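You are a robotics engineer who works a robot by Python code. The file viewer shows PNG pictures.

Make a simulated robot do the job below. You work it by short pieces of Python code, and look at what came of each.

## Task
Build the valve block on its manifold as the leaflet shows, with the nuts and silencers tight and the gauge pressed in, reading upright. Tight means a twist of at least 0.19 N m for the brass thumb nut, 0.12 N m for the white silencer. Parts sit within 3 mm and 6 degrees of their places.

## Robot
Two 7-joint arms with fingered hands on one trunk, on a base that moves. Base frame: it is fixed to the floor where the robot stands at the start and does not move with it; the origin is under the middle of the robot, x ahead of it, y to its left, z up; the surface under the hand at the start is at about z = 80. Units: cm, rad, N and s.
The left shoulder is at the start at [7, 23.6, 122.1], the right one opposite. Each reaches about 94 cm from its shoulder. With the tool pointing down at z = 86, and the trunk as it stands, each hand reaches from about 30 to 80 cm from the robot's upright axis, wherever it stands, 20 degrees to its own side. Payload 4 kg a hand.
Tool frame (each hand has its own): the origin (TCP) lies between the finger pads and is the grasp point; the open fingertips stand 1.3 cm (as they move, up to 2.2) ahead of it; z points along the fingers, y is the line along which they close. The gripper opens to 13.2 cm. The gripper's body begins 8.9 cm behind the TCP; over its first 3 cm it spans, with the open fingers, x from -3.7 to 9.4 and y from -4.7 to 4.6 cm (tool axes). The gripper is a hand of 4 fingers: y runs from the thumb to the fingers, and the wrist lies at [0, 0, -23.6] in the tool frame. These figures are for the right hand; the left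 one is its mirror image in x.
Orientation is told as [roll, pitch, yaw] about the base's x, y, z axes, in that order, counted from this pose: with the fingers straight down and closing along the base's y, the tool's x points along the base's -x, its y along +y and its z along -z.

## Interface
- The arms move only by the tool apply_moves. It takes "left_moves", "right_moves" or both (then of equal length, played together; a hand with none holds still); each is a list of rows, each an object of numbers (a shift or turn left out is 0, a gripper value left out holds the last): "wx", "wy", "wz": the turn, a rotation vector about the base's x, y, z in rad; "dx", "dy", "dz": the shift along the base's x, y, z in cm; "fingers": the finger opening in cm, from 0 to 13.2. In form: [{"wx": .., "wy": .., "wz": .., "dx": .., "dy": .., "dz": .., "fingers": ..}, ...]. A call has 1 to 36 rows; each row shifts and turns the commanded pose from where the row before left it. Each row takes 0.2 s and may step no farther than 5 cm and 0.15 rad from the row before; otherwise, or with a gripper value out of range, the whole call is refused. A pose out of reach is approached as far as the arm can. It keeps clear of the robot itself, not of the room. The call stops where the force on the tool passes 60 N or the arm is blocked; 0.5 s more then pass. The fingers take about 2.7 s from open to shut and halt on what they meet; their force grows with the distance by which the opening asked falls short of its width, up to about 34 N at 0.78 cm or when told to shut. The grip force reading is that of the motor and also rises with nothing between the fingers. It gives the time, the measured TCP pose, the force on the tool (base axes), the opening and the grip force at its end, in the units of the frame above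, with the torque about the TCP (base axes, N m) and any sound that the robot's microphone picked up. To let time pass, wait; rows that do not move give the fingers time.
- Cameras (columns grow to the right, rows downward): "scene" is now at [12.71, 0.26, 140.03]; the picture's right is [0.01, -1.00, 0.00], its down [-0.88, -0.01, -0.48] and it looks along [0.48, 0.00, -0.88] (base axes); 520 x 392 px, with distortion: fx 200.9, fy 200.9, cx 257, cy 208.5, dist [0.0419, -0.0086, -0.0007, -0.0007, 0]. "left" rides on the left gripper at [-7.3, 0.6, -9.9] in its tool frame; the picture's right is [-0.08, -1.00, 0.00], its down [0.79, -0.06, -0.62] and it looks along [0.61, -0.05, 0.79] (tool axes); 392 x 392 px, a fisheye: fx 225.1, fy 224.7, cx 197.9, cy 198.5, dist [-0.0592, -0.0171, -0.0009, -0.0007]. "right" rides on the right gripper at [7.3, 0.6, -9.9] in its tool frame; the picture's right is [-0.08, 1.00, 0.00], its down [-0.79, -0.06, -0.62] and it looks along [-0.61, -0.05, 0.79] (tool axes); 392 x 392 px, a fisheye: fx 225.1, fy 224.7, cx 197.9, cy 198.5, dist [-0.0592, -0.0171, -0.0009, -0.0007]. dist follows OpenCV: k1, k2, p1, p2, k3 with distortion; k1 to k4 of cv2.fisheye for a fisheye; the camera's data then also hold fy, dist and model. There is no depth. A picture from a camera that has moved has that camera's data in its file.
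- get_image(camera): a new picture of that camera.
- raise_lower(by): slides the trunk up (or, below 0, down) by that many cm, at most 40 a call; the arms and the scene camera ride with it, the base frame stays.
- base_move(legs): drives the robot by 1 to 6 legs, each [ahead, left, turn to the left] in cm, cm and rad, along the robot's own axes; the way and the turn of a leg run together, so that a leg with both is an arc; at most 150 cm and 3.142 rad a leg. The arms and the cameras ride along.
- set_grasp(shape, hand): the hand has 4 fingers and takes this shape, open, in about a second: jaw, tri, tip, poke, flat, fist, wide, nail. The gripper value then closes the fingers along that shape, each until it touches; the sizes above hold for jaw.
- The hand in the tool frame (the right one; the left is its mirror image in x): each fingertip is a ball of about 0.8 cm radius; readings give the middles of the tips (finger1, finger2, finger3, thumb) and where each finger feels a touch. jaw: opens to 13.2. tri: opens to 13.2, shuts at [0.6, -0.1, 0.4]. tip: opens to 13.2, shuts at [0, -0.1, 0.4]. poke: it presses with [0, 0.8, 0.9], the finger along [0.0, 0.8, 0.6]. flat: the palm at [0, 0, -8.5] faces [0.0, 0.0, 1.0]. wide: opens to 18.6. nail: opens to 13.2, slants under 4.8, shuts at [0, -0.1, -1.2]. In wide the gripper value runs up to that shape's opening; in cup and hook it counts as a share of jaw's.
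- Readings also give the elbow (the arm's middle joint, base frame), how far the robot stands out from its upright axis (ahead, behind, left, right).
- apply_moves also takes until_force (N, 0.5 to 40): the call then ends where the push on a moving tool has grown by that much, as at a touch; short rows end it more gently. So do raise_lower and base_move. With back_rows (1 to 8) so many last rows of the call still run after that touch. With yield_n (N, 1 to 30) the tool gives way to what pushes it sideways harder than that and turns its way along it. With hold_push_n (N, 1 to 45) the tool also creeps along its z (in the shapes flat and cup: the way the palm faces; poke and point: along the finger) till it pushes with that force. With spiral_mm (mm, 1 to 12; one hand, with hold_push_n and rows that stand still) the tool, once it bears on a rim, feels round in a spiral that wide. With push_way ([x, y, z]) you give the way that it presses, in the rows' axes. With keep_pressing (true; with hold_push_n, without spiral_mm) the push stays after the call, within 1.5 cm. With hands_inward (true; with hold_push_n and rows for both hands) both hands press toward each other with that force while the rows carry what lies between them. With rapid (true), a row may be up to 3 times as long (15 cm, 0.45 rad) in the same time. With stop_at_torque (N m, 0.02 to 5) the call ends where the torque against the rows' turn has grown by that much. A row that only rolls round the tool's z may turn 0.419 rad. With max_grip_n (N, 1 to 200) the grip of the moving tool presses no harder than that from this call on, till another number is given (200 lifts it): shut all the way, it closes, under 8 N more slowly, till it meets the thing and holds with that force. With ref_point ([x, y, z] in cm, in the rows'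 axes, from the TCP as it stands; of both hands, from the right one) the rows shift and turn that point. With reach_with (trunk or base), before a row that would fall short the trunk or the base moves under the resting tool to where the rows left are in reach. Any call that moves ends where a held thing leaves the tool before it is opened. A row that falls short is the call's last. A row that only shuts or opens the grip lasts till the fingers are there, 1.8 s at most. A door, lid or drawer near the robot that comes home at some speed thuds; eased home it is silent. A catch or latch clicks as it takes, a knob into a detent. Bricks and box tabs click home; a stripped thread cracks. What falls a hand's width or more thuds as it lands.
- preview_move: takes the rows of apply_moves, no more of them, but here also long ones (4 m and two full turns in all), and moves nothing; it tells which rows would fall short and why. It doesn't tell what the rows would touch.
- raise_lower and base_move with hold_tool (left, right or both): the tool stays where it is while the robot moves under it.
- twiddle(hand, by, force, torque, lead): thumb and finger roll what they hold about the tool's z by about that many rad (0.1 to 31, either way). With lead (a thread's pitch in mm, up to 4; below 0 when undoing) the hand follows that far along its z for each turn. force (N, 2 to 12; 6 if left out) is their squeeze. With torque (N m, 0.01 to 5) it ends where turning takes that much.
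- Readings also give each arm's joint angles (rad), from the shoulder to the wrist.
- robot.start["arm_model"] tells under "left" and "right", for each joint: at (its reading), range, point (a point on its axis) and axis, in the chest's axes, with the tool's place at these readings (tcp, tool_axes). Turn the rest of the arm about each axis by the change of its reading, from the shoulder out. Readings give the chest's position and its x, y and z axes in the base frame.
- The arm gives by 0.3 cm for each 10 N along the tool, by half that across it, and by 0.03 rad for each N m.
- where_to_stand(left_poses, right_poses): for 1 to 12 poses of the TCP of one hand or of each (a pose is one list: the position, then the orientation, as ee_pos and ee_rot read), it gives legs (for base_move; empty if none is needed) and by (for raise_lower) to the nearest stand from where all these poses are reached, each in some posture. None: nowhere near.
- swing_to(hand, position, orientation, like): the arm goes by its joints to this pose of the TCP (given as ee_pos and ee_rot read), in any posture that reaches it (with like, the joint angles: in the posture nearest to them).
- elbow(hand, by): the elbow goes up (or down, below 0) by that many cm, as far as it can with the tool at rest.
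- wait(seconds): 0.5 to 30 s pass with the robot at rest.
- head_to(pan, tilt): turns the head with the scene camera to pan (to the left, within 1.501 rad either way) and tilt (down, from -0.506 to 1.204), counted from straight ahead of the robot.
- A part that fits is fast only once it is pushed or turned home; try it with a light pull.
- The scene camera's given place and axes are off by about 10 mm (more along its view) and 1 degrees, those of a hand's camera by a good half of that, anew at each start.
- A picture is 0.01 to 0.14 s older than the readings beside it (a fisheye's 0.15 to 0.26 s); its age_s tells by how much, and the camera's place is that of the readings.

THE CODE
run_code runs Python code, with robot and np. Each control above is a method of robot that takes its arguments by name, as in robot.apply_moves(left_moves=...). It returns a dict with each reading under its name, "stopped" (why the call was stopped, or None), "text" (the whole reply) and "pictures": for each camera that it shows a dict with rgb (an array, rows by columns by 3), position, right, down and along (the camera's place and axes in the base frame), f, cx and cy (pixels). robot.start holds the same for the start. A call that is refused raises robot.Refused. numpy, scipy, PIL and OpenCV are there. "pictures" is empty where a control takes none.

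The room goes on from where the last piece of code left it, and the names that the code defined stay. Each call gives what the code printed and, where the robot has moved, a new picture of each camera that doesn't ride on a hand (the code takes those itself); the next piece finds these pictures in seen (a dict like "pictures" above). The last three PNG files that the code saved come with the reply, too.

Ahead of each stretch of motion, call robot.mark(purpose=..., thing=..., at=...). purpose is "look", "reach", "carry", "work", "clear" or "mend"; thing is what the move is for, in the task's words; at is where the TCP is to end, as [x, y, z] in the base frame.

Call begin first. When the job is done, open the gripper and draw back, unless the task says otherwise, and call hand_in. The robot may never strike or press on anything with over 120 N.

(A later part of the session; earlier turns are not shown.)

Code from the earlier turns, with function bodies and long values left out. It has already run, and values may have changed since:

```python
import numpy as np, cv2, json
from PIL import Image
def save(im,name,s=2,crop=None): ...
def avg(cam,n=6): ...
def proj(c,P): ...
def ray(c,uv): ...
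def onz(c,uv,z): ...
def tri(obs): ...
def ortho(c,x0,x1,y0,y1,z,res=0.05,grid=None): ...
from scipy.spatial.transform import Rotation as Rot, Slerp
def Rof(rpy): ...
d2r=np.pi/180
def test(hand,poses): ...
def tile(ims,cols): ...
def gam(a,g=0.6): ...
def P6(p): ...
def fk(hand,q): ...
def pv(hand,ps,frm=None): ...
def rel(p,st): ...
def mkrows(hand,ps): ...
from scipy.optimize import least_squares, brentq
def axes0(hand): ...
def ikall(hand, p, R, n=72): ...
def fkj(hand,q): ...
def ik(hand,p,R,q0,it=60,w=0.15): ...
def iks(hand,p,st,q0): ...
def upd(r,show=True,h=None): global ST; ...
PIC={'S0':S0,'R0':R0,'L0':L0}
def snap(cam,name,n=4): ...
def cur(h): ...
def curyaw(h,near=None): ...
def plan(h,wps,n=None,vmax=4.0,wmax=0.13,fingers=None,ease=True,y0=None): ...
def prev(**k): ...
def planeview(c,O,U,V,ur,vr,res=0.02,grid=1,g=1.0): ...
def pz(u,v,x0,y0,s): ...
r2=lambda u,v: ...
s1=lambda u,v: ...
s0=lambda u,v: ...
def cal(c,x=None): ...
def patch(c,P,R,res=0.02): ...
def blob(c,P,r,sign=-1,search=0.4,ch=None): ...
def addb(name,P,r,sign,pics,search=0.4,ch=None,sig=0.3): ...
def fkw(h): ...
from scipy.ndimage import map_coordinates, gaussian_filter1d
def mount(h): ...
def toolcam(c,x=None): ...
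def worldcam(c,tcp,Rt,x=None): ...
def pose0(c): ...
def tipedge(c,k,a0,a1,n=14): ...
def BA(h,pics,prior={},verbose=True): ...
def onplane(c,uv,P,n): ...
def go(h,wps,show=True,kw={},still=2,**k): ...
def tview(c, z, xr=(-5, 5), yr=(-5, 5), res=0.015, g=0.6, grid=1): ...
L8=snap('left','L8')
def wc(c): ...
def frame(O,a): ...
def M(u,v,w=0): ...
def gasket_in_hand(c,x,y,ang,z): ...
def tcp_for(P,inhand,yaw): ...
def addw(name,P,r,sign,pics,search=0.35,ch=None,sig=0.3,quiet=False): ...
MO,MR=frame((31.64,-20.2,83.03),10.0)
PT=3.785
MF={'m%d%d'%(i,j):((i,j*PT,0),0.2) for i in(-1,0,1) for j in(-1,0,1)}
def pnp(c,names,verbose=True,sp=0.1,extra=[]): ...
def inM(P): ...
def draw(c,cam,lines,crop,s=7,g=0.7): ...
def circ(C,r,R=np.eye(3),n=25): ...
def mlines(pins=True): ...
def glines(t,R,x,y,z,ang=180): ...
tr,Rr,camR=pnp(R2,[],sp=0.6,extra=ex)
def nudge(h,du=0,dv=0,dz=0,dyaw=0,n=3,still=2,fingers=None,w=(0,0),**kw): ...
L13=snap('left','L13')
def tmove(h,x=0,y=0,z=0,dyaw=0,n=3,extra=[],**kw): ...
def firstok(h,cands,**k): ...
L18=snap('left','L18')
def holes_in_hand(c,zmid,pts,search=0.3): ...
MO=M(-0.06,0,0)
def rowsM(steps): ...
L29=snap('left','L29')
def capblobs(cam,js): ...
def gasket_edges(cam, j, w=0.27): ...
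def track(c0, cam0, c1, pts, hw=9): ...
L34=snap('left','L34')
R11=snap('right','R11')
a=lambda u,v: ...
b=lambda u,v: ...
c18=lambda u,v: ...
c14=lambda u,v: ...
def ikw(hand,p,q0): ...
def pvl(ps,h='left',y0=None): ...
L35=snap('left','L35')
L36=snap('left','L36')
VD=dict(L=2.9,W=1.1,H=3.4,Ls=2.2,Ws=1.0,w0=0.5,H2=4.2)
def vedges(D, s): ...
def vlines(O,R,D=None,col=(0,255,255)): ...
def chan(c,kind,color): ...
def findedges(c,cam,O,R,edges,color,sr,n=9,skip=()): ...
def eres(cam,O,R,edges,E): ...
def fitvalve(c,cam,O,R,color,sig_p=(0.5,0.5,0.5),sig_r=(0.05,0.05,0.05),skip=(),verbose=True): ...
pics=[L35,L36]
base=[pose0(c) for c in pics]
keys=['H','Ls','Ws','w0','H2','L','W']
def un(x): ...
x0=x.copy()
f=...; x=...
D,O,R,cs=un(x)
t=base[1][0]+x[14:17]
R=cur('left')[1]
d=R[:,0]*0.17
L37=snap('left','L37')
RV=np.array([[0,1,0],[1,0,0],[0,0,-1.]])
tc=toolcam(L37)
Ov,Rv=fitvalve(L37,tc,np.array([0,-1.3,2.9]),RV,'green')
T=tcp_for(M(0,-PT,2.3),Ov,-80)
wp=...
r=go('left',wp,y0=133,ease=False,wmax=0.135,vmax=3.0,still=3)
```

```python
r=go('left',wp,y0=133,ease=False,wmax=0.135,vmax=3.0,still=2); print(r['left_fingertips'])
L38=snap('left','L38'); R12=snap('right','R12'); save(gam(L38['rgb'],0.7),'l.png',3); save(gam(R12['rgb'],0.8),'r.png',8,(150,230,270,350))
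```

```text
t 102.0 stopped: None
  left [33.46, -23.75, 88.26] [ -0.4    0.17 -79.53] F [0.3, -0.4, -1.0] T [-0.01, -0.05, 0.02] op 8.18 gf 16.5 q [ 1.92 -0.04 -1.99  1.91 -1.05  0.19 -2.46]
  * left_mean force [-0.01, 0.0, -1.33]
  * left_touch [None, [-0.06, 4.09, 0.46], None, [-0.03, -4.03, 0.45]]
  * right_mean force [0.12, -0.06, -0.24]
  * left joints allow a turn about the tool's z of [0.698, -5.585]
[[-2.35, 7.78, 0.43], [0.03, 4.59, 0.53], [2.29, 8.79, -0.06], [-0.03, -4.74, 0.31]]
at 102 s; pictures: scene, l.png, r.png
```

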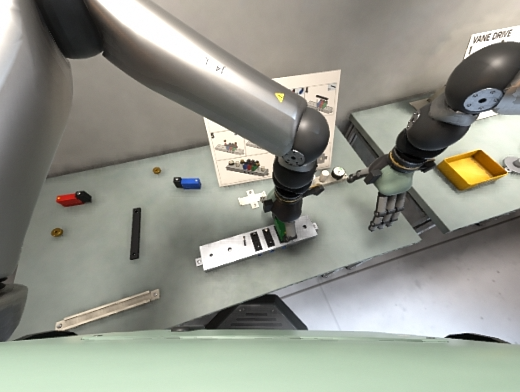

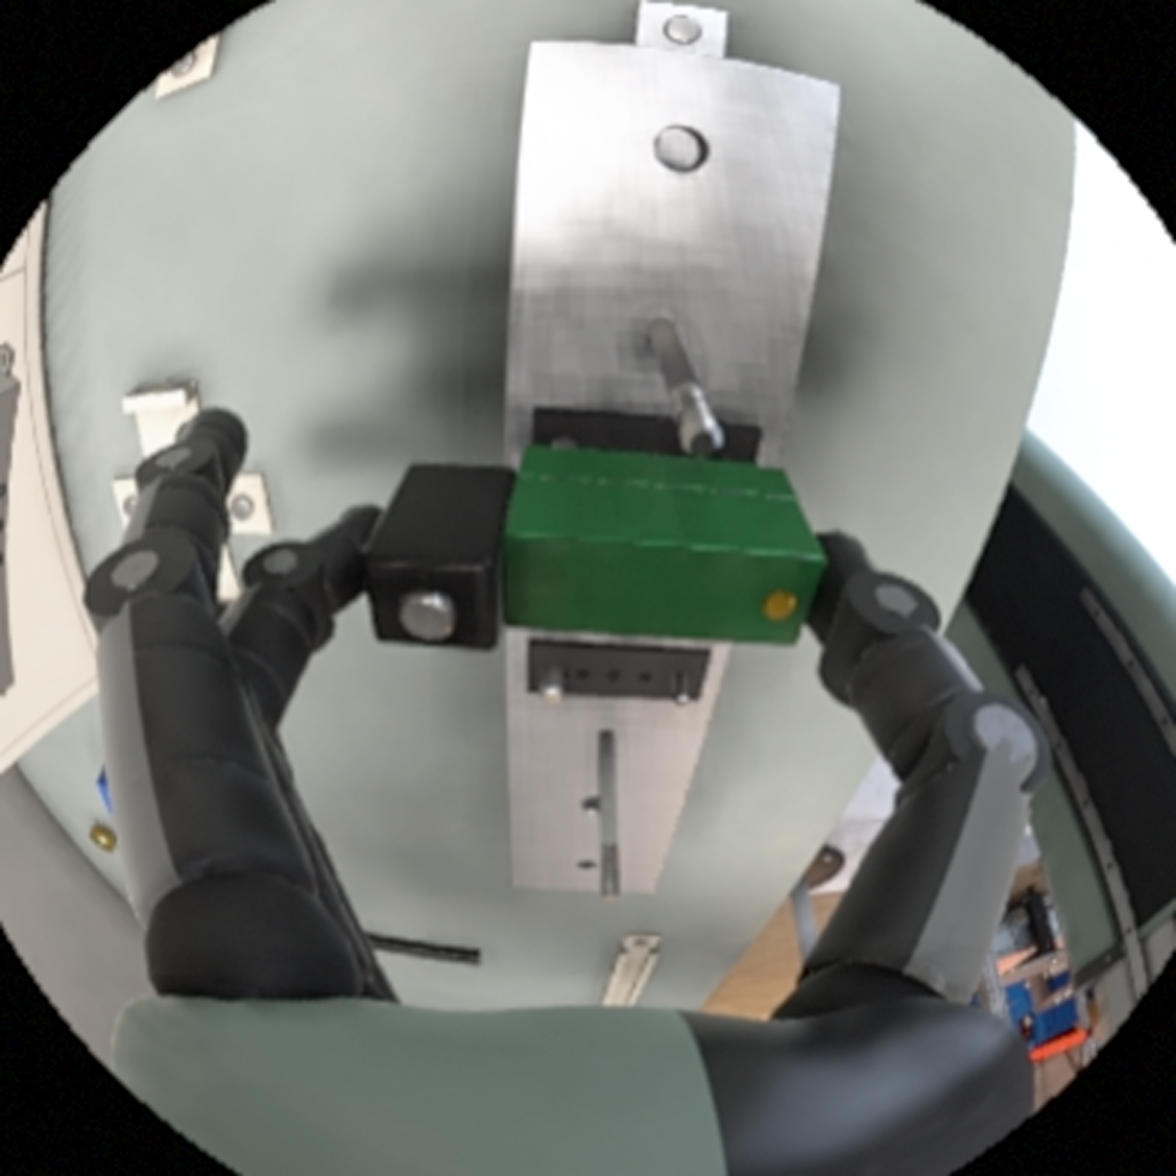

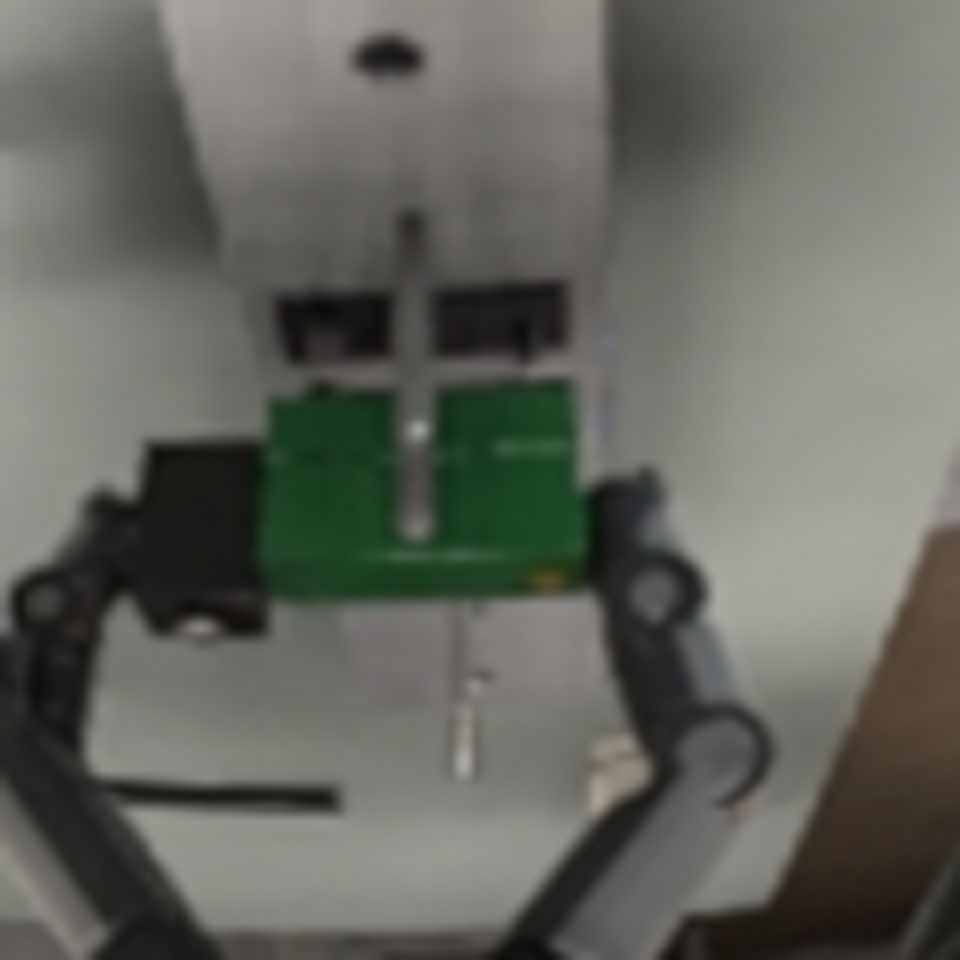

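```python
def chan(c,kind,color):
    a=c['rgb'].astype(float)
    if kind=='k': return -a.mean(2)
    if kind=='b': return a.mean(2)
    if kind=='m': return a.mean(2)*0.5+(a[...,0]+a[...,2]-2*a[...,1])*3
    i={'red':0,'green':1,'blue':2}[color]; return a[...,i]-(a.sum(2)-a[...,i])/2
def mview(c,cam,w,ur=(-5,5),vr=(-17,22),res=0.025,g=0.8,grid=1):
    return planeview(dict(cam,rgb=c['rgb']),M(0,0,w),-MR[:,1],-MR[:,0],(-vr[1],-vr[0]),(-ur[1],-ur[0]),res,grid,g)
PC={}
PC['L8']=pnp(L8,['m01','m-11','m00','m0-1','m-1-1'],False); PC['L13']=pnp(L13,['m01','m-11','m0-1','m-1-1'],False)
PC['L18']=pnp(L18,['m11','m01','m-11','m1-1','m0-1','m-1-1'],False); PC['L29']=pnp(L29,['m1-1','m0-1','m-1-1'],False)
def edgepos(c,cam,p0,p1,axis,kind,inside,sr=5):
    E=findedges(c,cam,MO,MR,[(p0,p1,kind,inside)],None,sr,n=11)
    if len(E)<4: return None
    Q=inM(onz(cam,[e[2] for e in E],MO[2]+p0[2])); return round(float(np.median(Q[:,axis])),2),round(float(Q[:,axis].std()),2)
for n,(t,R,cam) in PC.items():
    c=PIC[n]; vv={'L8':(-14,12),'L13':(-14,12),'L18':(-6,2),'L29':(-2,6)}[n]
    print(n,'far',edgepos(c,cam,(3.5,vv[0],0),(3.5,vv[1],0),0,'m',(0,0,0)),'near',edgepos(c,cam,(-3.5,vv[0],0),(-3.5,vv[1],0),0,'m',(0,0,0)),
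      'right',edgepos(c,cam,(-3.5,-14.5,0),(3.5,-14.5,0),1,'m',(0,0,0)),'left',edgepos(c,cam,(-3.5,20,0),(3.5,20,0),1,'m',(0,0,0)))
Image.fromarray(np.vstack([mview(L13,PC['L13'][2],0),mview(L38,wc(L38),0),mview(L29,PC['L29'][2],0)])).save('l.png')
```

```text
L8 far (3.54, 0.02) near (-3.59, 0.03) right (-14.52, 0.08) left (19.8, 0.02)
L13 far (3.54, 0.02) near (-3.58, 0.05) right (-14.5, 0.1) left (19.92, 0.19)
L18 far (3.51, 0.01) near (-3.6, 0.01) right None left (19.77, 0.06)
L29 far (3.52, 0.01) near (-3.61, 0.01) right (-14.37, 0.12) left None
at 102 s; pictures: l.png
```

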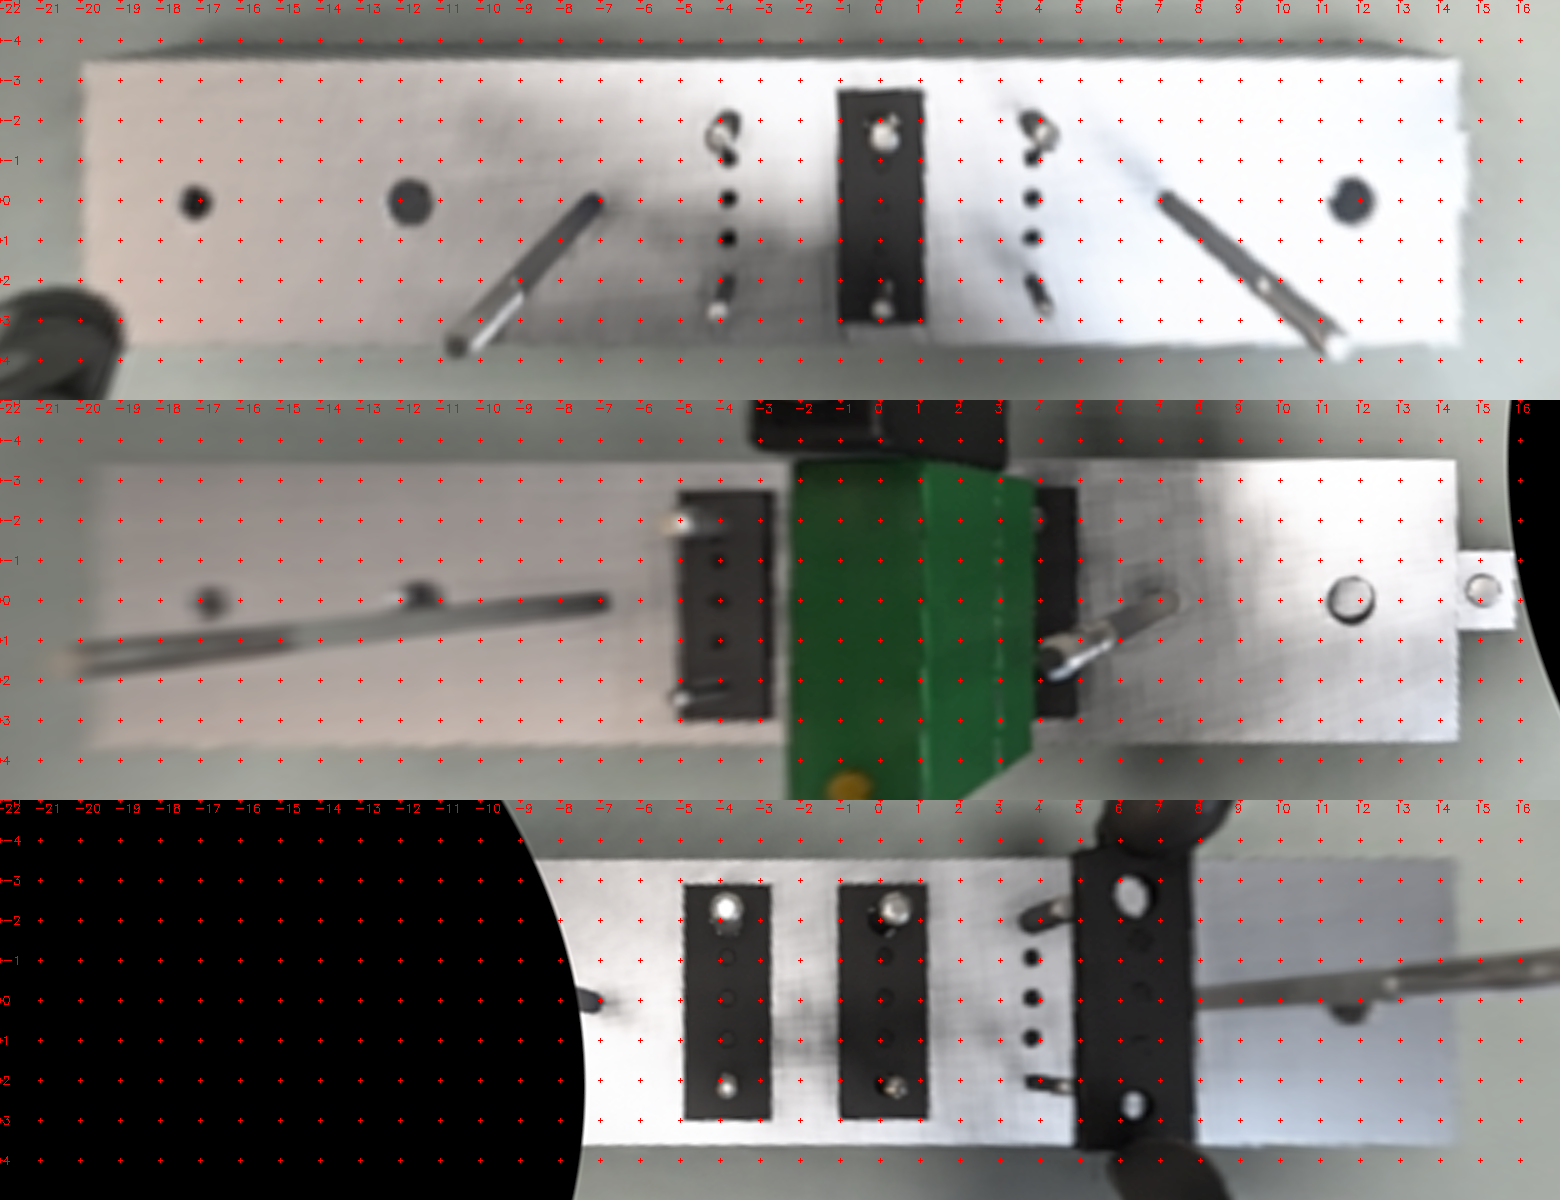

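```python
MO=M(-0.03,0,0); MF.update({'m%d%d'%(i,j):((i+0.09,j*PT,0),0.2) for i in(-1,0,1) for j in(-1,0,1)})
HW=3.56; GT=0.25; GW=1.09; GL=2.9; GOFF={-1:(0,0),0:(0,0),1:(0,0)}
def medges(segs,ends='',gask=(),s=1):
    ed=[]
    for a,b in segs: ed+=[((HW,a,0),(HW,b,0),'m',(0,(a+b)/2,0)),((-HW,a,0),(-HW,b,0),'m',(0,(a+b)/2,0))]
    if 'R' in ends: ed+=[((-HW,-14.48,0),(-1.3,-14.48,0),'m',(0,0,0)),((1.8,-14.48,0),(HW,-14.48,0),'m',(0,0,0))]
    if 'L' in ends: ed+=[((-HW,19.8,0),(-1.6,19.8,0),'m',(0,0,0)),((1.6,19.8,0),(HW,19.8,0),'m',(0,0,0))]
    for j,which in gask:
        du,dv=GOFF[j]; v=j*PT+dv; I=(du,v,GT)
        if 'n' in which: ed.append(((du-GL,v+s*GW,0),(du+GL,v+s*GW,0),'k',I))
        if 'f' in which: ed.append(((du-1.5,v-s*GW,GT),(du+1.5,v-s*GW,GT),'k',I))
        if 'e' in which: ed+=[((du+e*GL,v-GW,GT),(du+e*GL,v+GW,GT),'k',I) for e in(-1,1)]
        if 'h' in which: ed+=[((du+e*GL,v+s*0.2,GT),(du+e*GL,v+s*GW,GT),'k',I) for e in(-1,1)]
    return ed
def epnp(c,ed,verbose=True,sp=0.1,sig=0.7,extra=[]):
    t,R=pose0(c); x=np.zeros(6); cm=lambda x:worldcam(c,t+x[:3],R@Rot.from_rotvec(x[3:]).as_matrix())
    for sr in(6,3,2):
        E=findedges(c,cm(x),MO,MR,ed,None,sr)
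        x=least_squares(lambda x:np.concatenate([eres(cm(x),MO,MR,ed,E)/sig,x[:3]/sp,x[3:]/[0.002,0.002,0.005]]+[(proj(cm(x),e[0])[0]-e[1])/e[2] for e in extra]),x,loss='soft_l1',x_scale='jac').x
    e=eres(cm(x),MO,MR,ed,E)
    if verbose: print('epnp d',x[:3].round(2),(x[3:]/d2r).round(2),[(k,round(float(np.median([a for a,b in zip(e,E) if b[0]==k])),1)) for k in sorted({b[0] for b in E})])
    return t+x[:3],R@Rot.from_rotvec(x[3:]).as_matrix(),cm(x)
# where the gaskets sit, from the pictures taken with dots in view
for n,names,js,s in (('L29',['m1-1','m0-1','m-1-1'],(0,1),1),('L23',['m1-1','m0-1','m-1-1'],(0,1),-1)):
    c=PIC[n]; t,R,cam=pnp(c,names,False)
    for j in js:
        ed=medges([],'',[(j,'nfe')],s); print(n,j,[edgepos(c,cam,e[0],e[1],1 if k<2 else 0,'k',e[3]) for k,e in enumerate(ed)])
t,R,cam=epnp(L34,medges([(-12,6)],'R',[(0,'nfe'),(1,'nfe')],1))
ed=medges([],'',[(-1,'nfe')],1); print([edgepos(L34,cam,e[0],e[1],1 if k<2 else 0,'k',e[3]) for k,e in enumerate(ed)])
def valve_off(t,R,Ov,Rv,j):
    O=t+R@Ov; Rw=R@Rv; h=inM([O+Rw@[2,0,0],O+Rw@[-2,0,0]])-[[2,j*PT,0],[-2,j*PT,0]]
    print('hole offsets',h.round(2).tolist(),'rot u,v,w',(Rot.from_matrix(MR.T@Rw).as_rotvec()/d2r).round(2)); return O,Rw
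Ov,Rv=fitvalve(L38,toolcam(L38),Ov,Rv,'green')
ED=medges([(-14,-5.5),(3,14)],'R',[(-1,'nh'),(1,'fe')],-1)
t,R,cam=epnp(L38,ED); O,Rw=valve_off(t,R,Ov,Rv,-1)
Image.fromarray(draw(L38,cam,vlines(O,Rw)+mlines()+glines(M(0,-PT,0),MR,0,0,0,0)[:1],np.array([110,100,300,245]),7,0.7)).save('l.png')
Image.fromarray(draw(R12,camR,vlines(O,Rw)+mlines(),np.array([160,250,235,320]),12)).save('r.png')
```

```text
L29 0 [(1.07, 0.01), (-1.12, 0.01), (-2.92, 0.01), (2.89, 0.01)]
L29 1 [(4.92, 0.01), (2.73, 0.01), (-2.95, 0.01), (2.88, 0.01)]
L23 0 [(-1.08, 0.02), (1.19, 0.05), (-2.94, 0.01), (2.84, 0.01)]
L23 1 [(2.73, 0.02), (4.93, 0.02), (-2.97, 0.01), (2.84, 0.01)]
epnp d [-0.13  0.02 -0.2 ] [0.   0.14 0.15] [(0, 0.3), (1, 0.1), (2, -0.1), (3, -0.3), (4, -0.5), (5, 0.3), (6, 0.0), (7, 0.1), (8, 0.2), (9, -0.4), (10, 0.0), (11, -0.1)]
[(-2.78, 0.01), (-4.96, 0.02), (-2.85, 0.01), (2.94, 0.01)]
valve O [-0.04 -1.23  2.9 ] rot [ 0.16  0.45 -0.35] [(0, 0.3), (1, 0.0), (2, 0.3), (3, -0.2), (4, -0.1), (5, -0.3), (6, -0.3), (7, 0.3), (8, -0.2)]
epnp d [ 0.03 -0.01  0.12] [ 0.   -0.07  0.26] [(0, 0.1), (1, 0.1), (2, 0.1), (3, -0.2), (4, 0.0), (5, -0.2), (6, 0.4), (7, -0.3), (8, -0.1), (9, 0.4), (10, 0.0), (11, -0.5)]
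hole offsets [[0.05, -0.08, 2.41], [0.05, -0.06, 2.47]] rot u,v,w [-0.37  0.72 -0.23]
at 102 s; pictures: l.png, r.png
```

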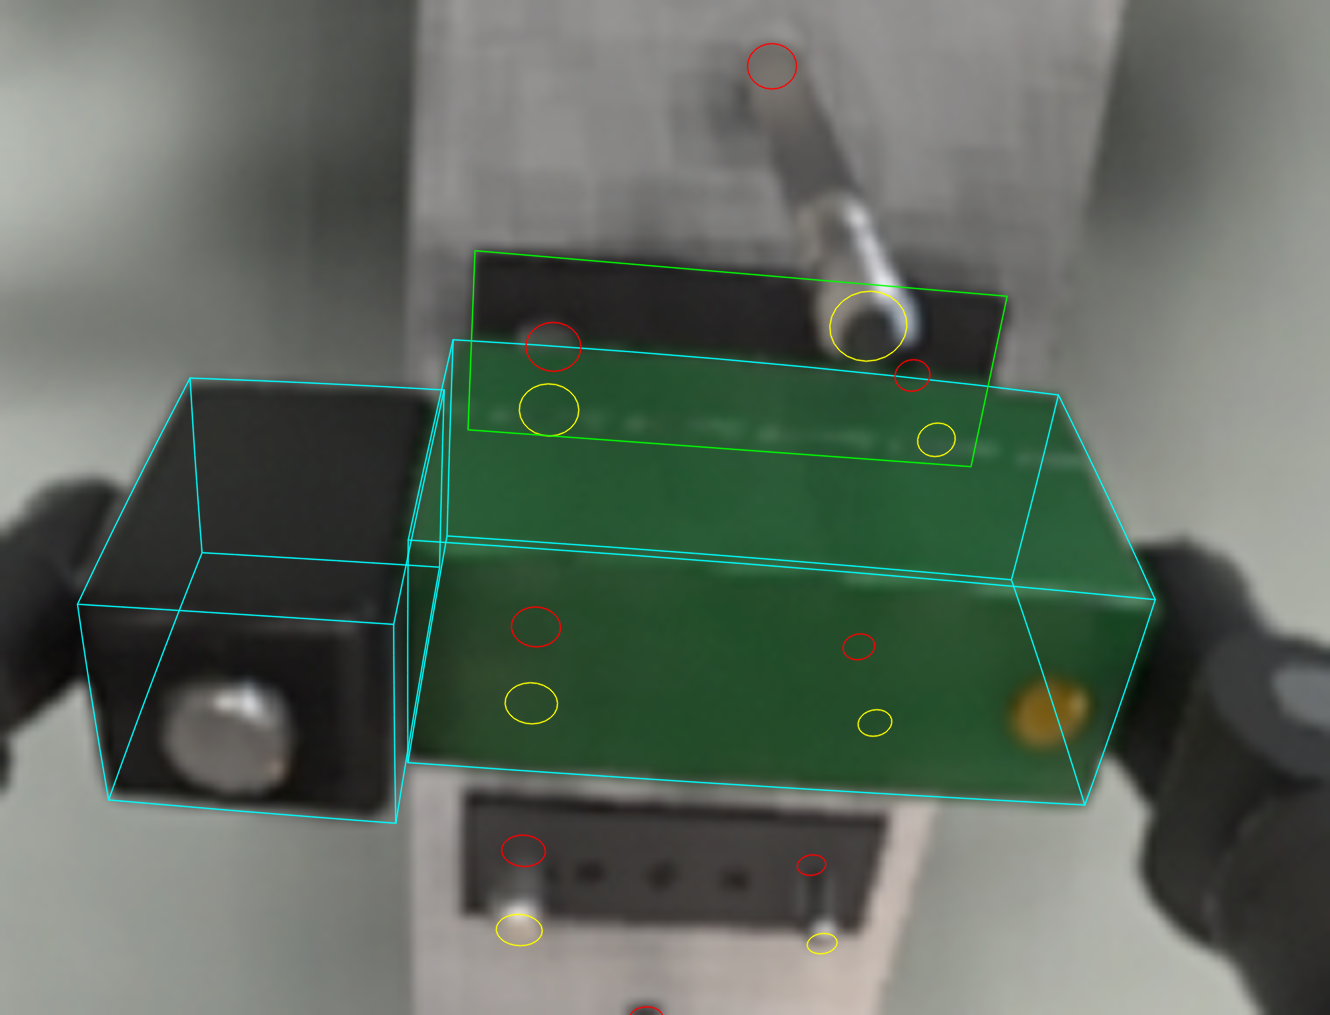

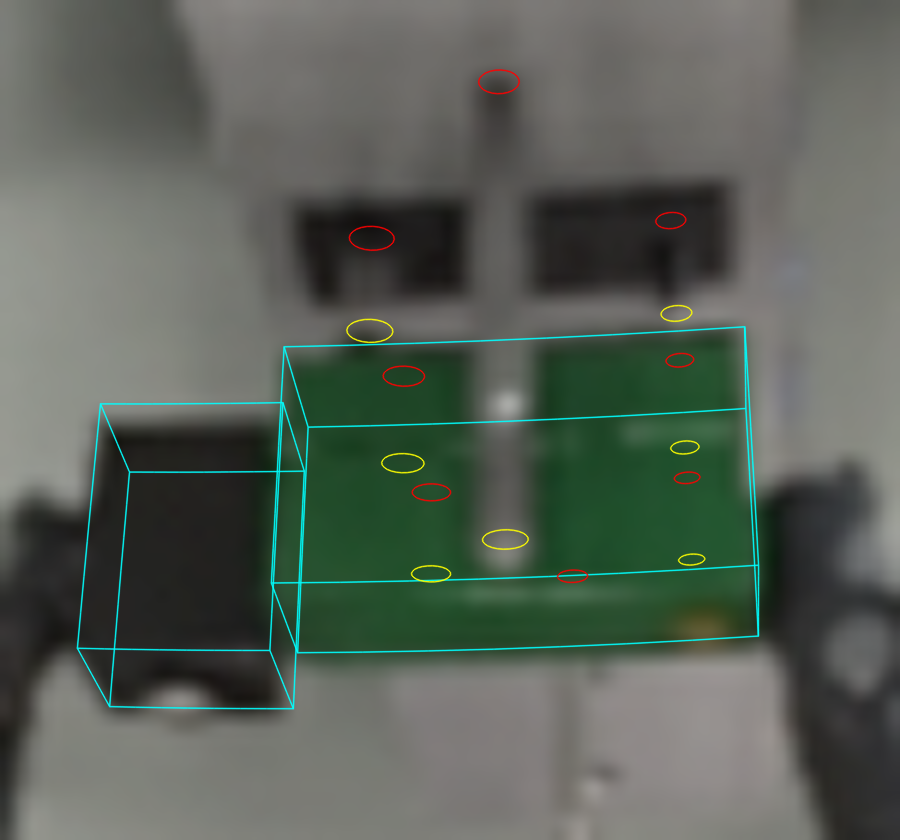

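```python
r=upd(robot.apply_moves(left_moves=rowsM([(-0.02,0.06,-0.35),(0,0,-0.3)]+[(0,0,-0.15)]*4+[(0,0,-0.25)]*4+[(0,0,-0.12)]*3),until_force=5),h='left')
L39=snap('left','L39')
Ov,Rv=fitvalve(L39,toolcam(L39),Ov,Rv,'green'); t,R,cam=epnp(L39,ED); O,Rw=valve_off(t,R,Ov,Rv,-1)
Image.fromarray(draw(L39,cam,vlines(O,Rw)+glines(M(0,-PT,0),MR,0,0,0,0)[:1],np.array([110,100,300,245]),5,0.7)).save('l.png')
```

```text
t 104.6 stopped: stopped in row 11 (left hand): the force on the tool changed by as much as was asked; the commanded pose now lies on the row's line, as far along as the tool got
  left [33.45, -23.85, 86.46] [ -0.34   0.11 -79.58] F [-0.5, -0.4, 0.2] T [-0.02, -0.02, 0.02] op 8.19 gf 16.4 q [ 1.88 -0.06 -2.02  1.89 -1.04  0.15 -2.47]
  * left_touch [None, [0.06, 4.08, 0.59], None, [0.04, -4.08, 0.35]]
  * left joints allow a turn about the tool's z of [0.698, -5.585]
  * stopped in row 11 (left hand) the force on the tool changed by as much as was asked; the commanded pose now lies on the row's line, as far along as the tool got
valve O [-0.02 -1.24  2.86] rot [0.05 0.28 0.  ] [(0, 0.2), (1, 0.1), (2, 0.2), (3, -0.2), (4, 0.1), (5, -0.2), (6, -0.3), (7, 0.2), (8, -0.2)]
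epnp d [0.02 0.08 0.01] [-0.01 -0.08  0.19] [(0, 0.1), (1, 0.1), (2, 0.1), (3, -0.1), (4, 0.0), (5, -0.2), (6, 0.6), (7, 1.5), (8, 0.1), (9, 0.2), (10, 0.0), (11, -0.3)]
hole offsets [[-0.02, -0.04, 0.44], [-0.02, -0.03, 0.51]] rot u,v,w [-0.36  0.91 -0.19]
at 105 s; pictures: scene, l.png
```

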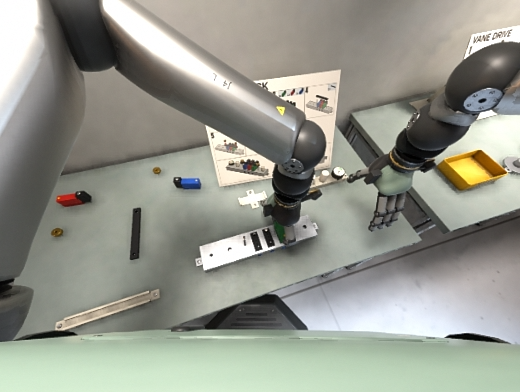

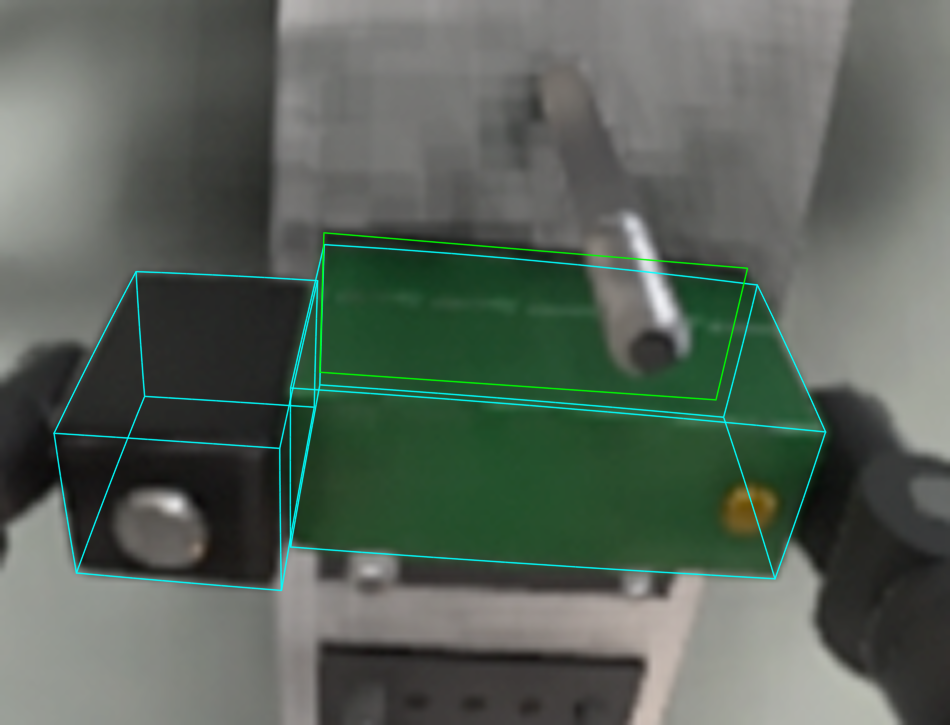

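```python
r=nudge('left',0,0,-0.3,n=2,still=2)
L40=snap('left','L40'); R13=snap('right','R13')
Ov,Rv=fitvalve(L40,toolcam(L40),Ov,Rv,'green'); t,R,cam=epnp(L40,medges([(-14,-5.5),(3,14)],'R',[(1,'nfe')],-1)); O,Rw=valve_off(t,R,Ov,Rv,-1)
Image.fromarray(np.hstack([draw(R13,camR,vlines(M(0,-PT,0.27),MR),np.array([160,250,235,320]),10),draw(R13,camR,[],np.array([160,250,235,320]),10)])).save('r.png')
```

```text
t 105.4 stopped: None
  left [33.44, -23.86, 86.41] [ -0.23   0.11 -79.58] F [-0.4, 1.8, 4.5] T [0.04, -0.08, -0.03] op 8.19 gf 16.3 q [ 1.88 -0.06 -2.02  1.89 -1.04  0.15 -2.47]
  * left_mean force [-0.28, 0.98, 4.8]
  * left_touch [None, [0.02, 4.03, 0.42], None, [0.0, -4.1, 0.33]]
  * right_mean force [-0.25, -0.44, 0.24]
  * left joints allow a turn about the tool's z of [0.698, -5.585]
valve O [-0.02 -1.23  2.84] rot [ 0.04 -0.23 -0.02] [(0, 0.3), (1, 0.1), (2, 0.2), (3, -0.2), (4, 0.1), (5, -0.2), (6, -0.4), (7, 0.2), (8, -0.2)]
epnp d [ 0.03  0.07 -0.  ] [ 0.01 -0.01  0.23] [(0, 0.0), (1, -0.1), (2, 0.1), (3, -0.2), (4, 0.2), (5, -0.1), (6, -0.0), (7, 0.2), (8, 0.0), (9, -0.3)]
hole offsets [[-0.01, -0.06, 0.42], [-0.01, -0.04, 0.46]] rot u,v,w [-0.27  0.61 -0.24]
at 105 s; pictures: scene, r.png
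```

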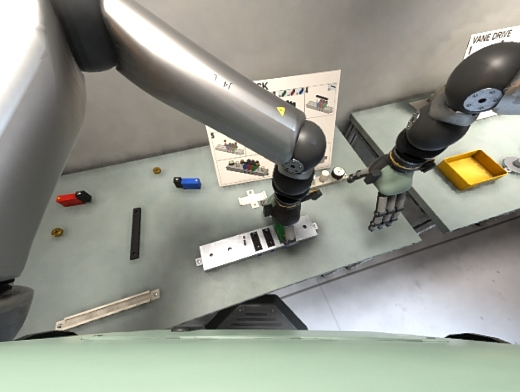

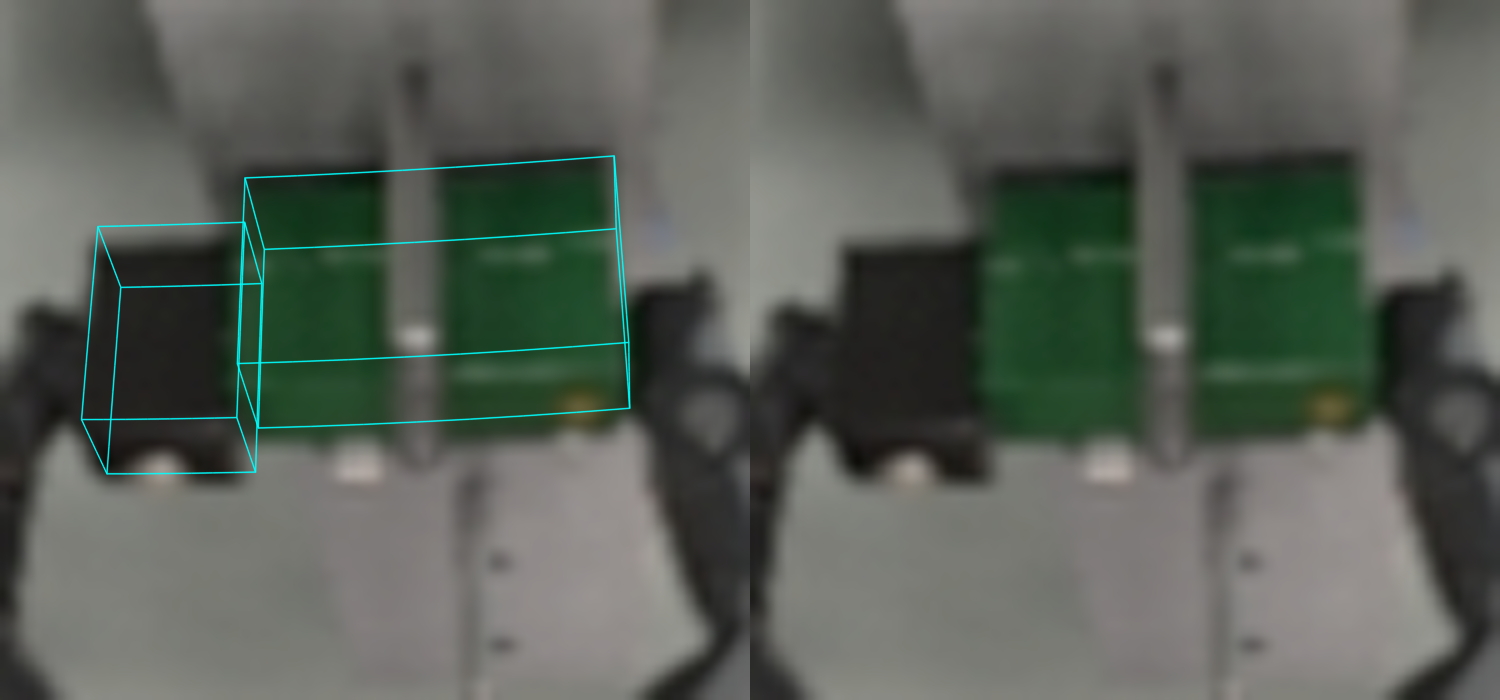

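```python
import matplotlib; matplotlib.use('Agg'); import matplotlib.pyplot as plt
fig,ax=plt.subplots(1,2,figsize=(14,6))
ws=np.arange(-1,5,0.03)
for c,lab in((R11,'gasket only'),(R13,'valve')):
    for ch,ls in((0,'--'),(1,'-')):
        pr=np.mean([map_coordinates(c['rgb'][...,ch].astype(float),proj(camR,[M(u,-PT-1.15,w) for w in ws]).T[::-1],order=3) for u in(-2.3,-1.9,-1.5,-1.1,1.1,1.5,2.4)],0)
        ax[0].plot(ws,pr,ls,label=lab+str(ch))
ax[0].legend(); ax[0].grid(); ax[0].set_xlim(-0.8,1.8)
for ch in range(3):
    pr=np.mean([map_coordinates(L40['rgb'][...,ch].astype(float),proj(cam,[M(u,-PT-1.15,w) for w in ws]).T[::-1],order=3) for u in(0.5,1.1,1.5,2.0,2.4)],0); ax[1].plot(ws,pr)
ax[1].grid(); plt.savefig('g.png')
```

```text
Traceback (most recent call last):
  File "code76", line 2, in <module>
    import matplotlib; matplotlib.use('Agg'); import matplotlib.pyplot as plt
    ^^^^^^^^^^^^^^^^^
ModuleNotFoundError: No module named 'matplotlib'
at 105 s; pictures: none, as the robot has not moved
```

```python
ws=np.arange(-0.5,1.01,0.1); print(ws.round(1))
for c,lab in((R11,'gasket only'),(R13,'valve')):
    for ch in(0,1):
        pr=np.mean([map_coordinates(c['rgb'][...,ch].astype(float),proj(camR,[M(u,-PT-1.15,w) for w in ws]).T[::-1],order=3) for u in(-2.3,-1.9,-1.5,-1.1,1.1,1.5,2.4)],0); print(lab,ch,pr.round(0))
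for ch in range(2):
    print('left',np.mean([map_coordinates(L40['rgb'][...,ch].astype(float),proj(cam,[M(u,-PT-1.15,w) for w in ws]).T[::-1],order=3) for u in(0.5,1.1,1.5,2.0,2.4)],0).round(0))
Image.fromarray(np.hstack([planeview(dict(cm,rgb=c['rgb']),M(0,-PT-1.15,0),-MR[:,0],[0,0,-1],(-4,4),(-5,1.5),0.0125,1,0.55) for c,cm in((L40,cam),(R13,camR))])).save('g.png')
```

```text
[-0.5 -0.4 -0.3 -0.2 -0.1 -0.   0.1  0.2  0.3  0.4  0.5  0.6  0.7  0.8
  0.9  1. ]
gasket only 0 [78. 76. 73. 71. 69. 62. 48. 32. 20. 15. 15. 17. 19. 19. 19. 20.]
gasket only 1 [74. 72. 69. 68. 66. 59. 46. 30. 19. 13. 13. 16. 17. 18. 18. 19.]
valve 0 [51. 49. 48. 48. 47. 42. 33. 23. 15. 11. 10. 10.  9.  8.  7.  7.]
valve 1 [50. 49. 48. 48. 47. 42. 33. 24. 18. 16. 18. 22. 24. 26. 27. 28.]
left [52. 48. 46. 44. 38. 27. 17. 12. 11. 12. 12. 10.  9.  9.  9.  9.]
left [52. 49. 47. 44. 38. 28. 19. 16. 19. 25. 29. 32. 33. 34. 35. 36.]
at 105 s; pictures: g.png
```

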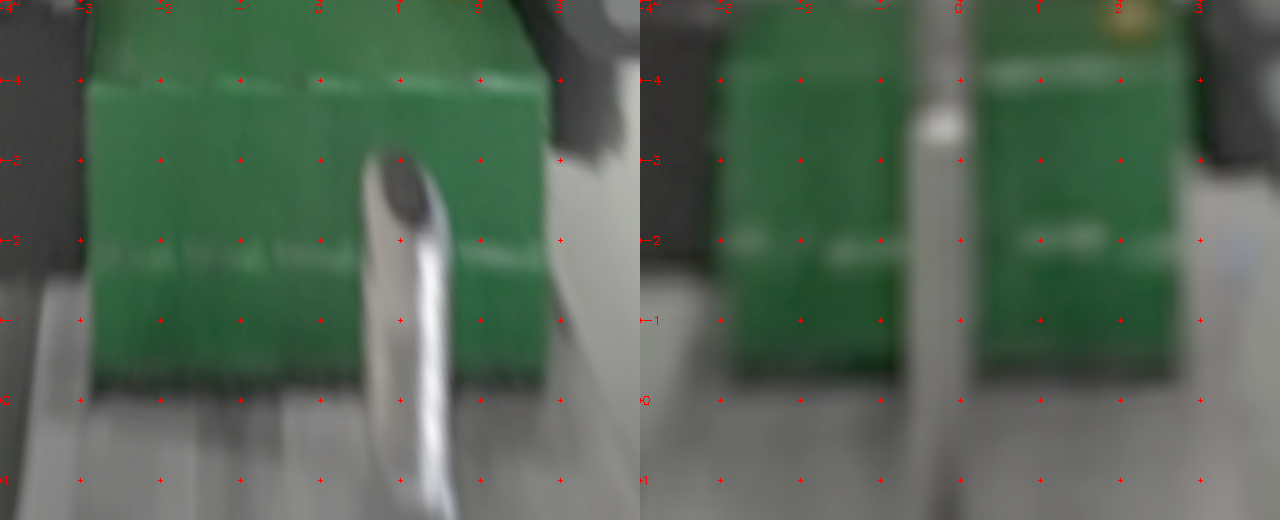

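```python
robot.mark(purpose='clear',thing='green valve',at=[33.4,-23.8,92])
r=upd(robot.apply_moves(left_moves=[dict(fingers=9.6)]+[dict(dz=d,fingers=9.6) for d in (0.8,1.6,2.0,1.3)]),h='left')
L41=snap('left','L41'); R14=snap('right','R14')
robot.mark(purpose='reach',thing='red valve',at=[53.2,39.8,82.9])
wp=firstok('left',[[(39,-14,94,-50),(48,10,92,-8),(52.5,31,90,10),(53.2,39.8,87,5.8)],[(39,-14,94,-40),(48,10,92,5),(52.5,31,90,15),(53.2,39.8,87,5.8)]],y0=-80)
r=go('left',wp,y0=-80,fingers=9.6); print(r['left_fingertips'])
L42=snap('left','L42'); tc=toolcam(L42)
RV2=np.array([[0,-1,0],[-1,0,0],[0,0,-1.]])
Ov,Rv=fitvalve(L42,tc,np.array([0,1.17,pose0(L42)[0][2]-80]),RV2,'red',sig_p=(.5,.5,.08),sig_r=(.004,.004,.05))
Image.fromarray(draw(L42,tc,vlines(Ov,Rv),np.array([90,100,300,215]),6,0.7)).save('l.png')
Image.fromarray(np.hstack([draw(R14,camR,vlines(M(0,-PT,0.45),MR),np.array([160,250,235,320]),9),draw(R14,camR,[],np.array([160,250,235,320]),9)])).save('r.png')
```

```text
t 108.5 stopped: None
  left [33.34, -23.63, 91.74] [ -0.34   0.   -79.58] F [0.8, 0.3, 0.5] T [0.01, 0.04, 0.0] op 9.62 gf 0.0 q [ 1.97 -0.02 -1.93  1.94 -1.09  0.25 -2.45]
  * left joints allow a turn about the tool's z of [0.698, -5.411]
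0 ok 23
t 114.6 stopped: None
  left [53.22, 39.53, 86.95] [-0.11  0.29  5.73] F [0.2, -0.3, 0.4] T [0.0, -0.02, 0.0] op 9.62 gf 0.0 q [ 2.    1.18 -2.37  1.32 -1.23  0.25 -2.79]
  * left_mean force [0.09, -0.07, -0.04]
  * right_mean force [-0.07, 0.03, -0.38]
  * left joints allow a turn about the tool's z of [0.175, -5.76]
[[-2.28, 10.22, -1.25], [-0.02, 5.57, 0.51], [2.28, 10.23, -1.14], [0.06, -5.81, 0.38]]
valve O [-0.12  1.38  6.91] rot [ 0.2  -0.09 -1.36] [(0, 0.2), (1, 0.0), (2, 0.0), (3, -0.1), (4, -0.1), (5, 0.5), (6, 0.2), (7, -0.0), (8, 0.1)]
at 115 s; pictures: scene, l.png, r.png
```

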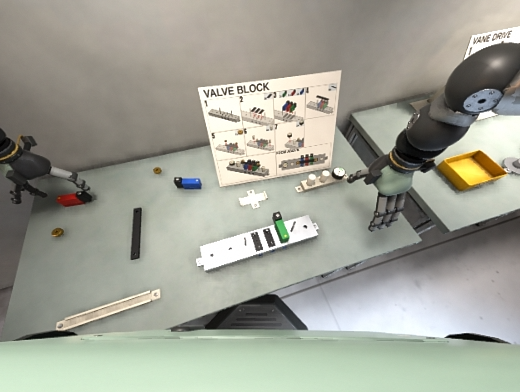

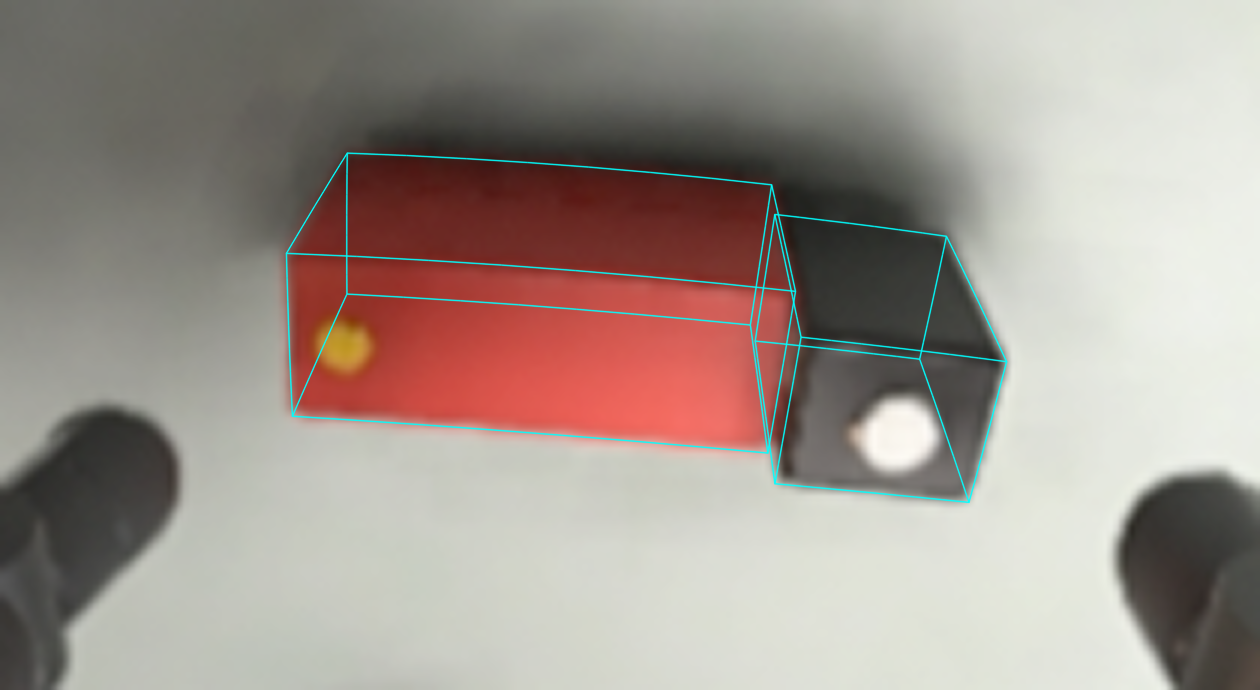

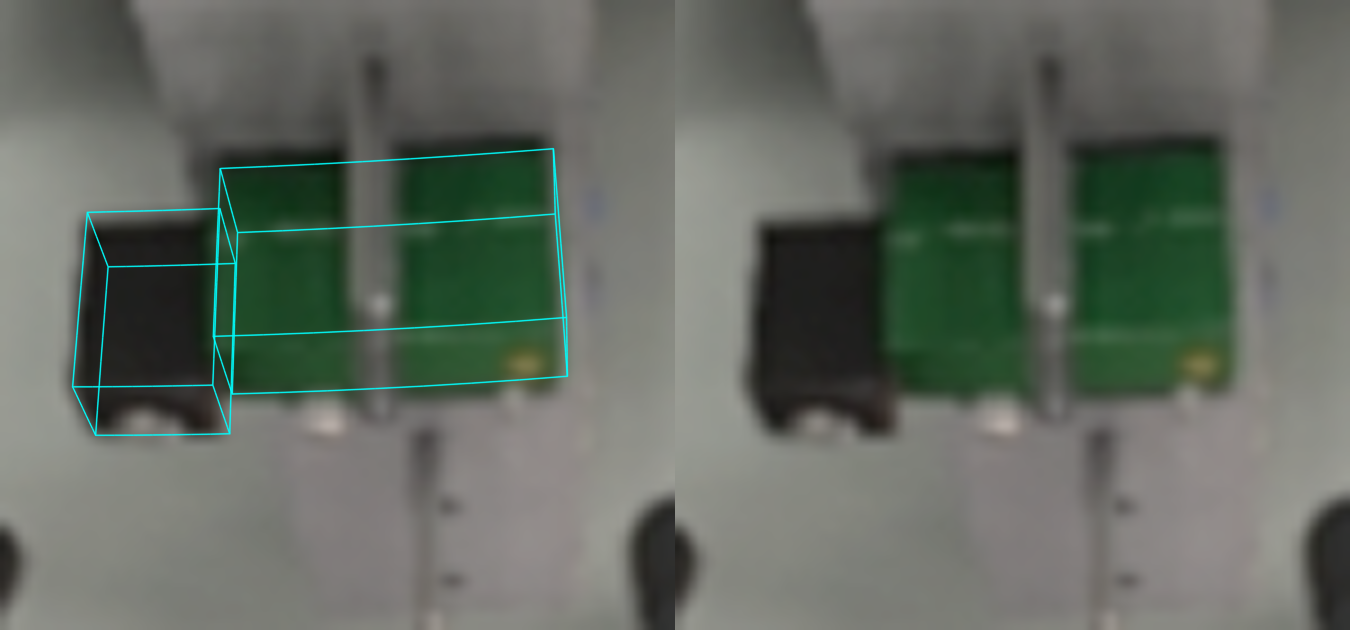

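```python
def valve_down(Ov,Rv,ytar,color,RVn):
    R=cur('left')[1]; d=R[:,0]*Ov[0]+R[:,1]*(Ov[1]-ytar); dz=-(Ov[2]-2.88); dyaw=Rot.from_matrix(RVn.T@Rv).as_rotvec()[2]
    rows=[dict(dx=float(d[0]*g),dy=float(d[1]*g),dz=float(dz*f),wz=float(dyaw*g),fingers=9.3) for f,g in ((0.2,0.5),(0.3,0.5),(0.3,0),(0.2,0))]+[dict(fingers=9.3)]
    upd(robot.apply_moves(left_moves=rows),h='left')
    c=snap('left','tmp'); return fitvalve(c,toolcam(c),np.array([0,ytar,pose0(c)[0][2]-80]),RVn,color,sig_p=(.5,.5,.08),sig_r=(.004,.004,.05)),c
(Ov,Rv),c=valve_down(Ov,Rv,1.09,'red',RV2)
Image.fromarray(draw(c,toolcam(c),vlines(Ov,Rv),np.array([90,130,300,245]),5,0.7)).save('l.png')
```

```text
t 115.8 stopped: None
  left [53.14, 39.96, 82.94] [ 0.   -0.06  4.18] F [-0.2, 1.0, -0.3] T [0.0, 0.0, 0.03] op 9.3 gf 0.0 q [ 1.85  1.18 -2.29  1.28 -1.16  0.23 -2.82]
  * left joints allow a turn about the tool's z of [0.175, -5.934]
valve O [-0.05  0.97  3.33] rot [0.   0.03 0.02] [(0, 0.2), (1, 0.1), (2, 0.0), (3, -0.0), (4, 0.1), (5, -0.2), (6, -0.1), (7, -0.2), (8, -0.0)]
at 116 s; pictures: scene, l.png
```

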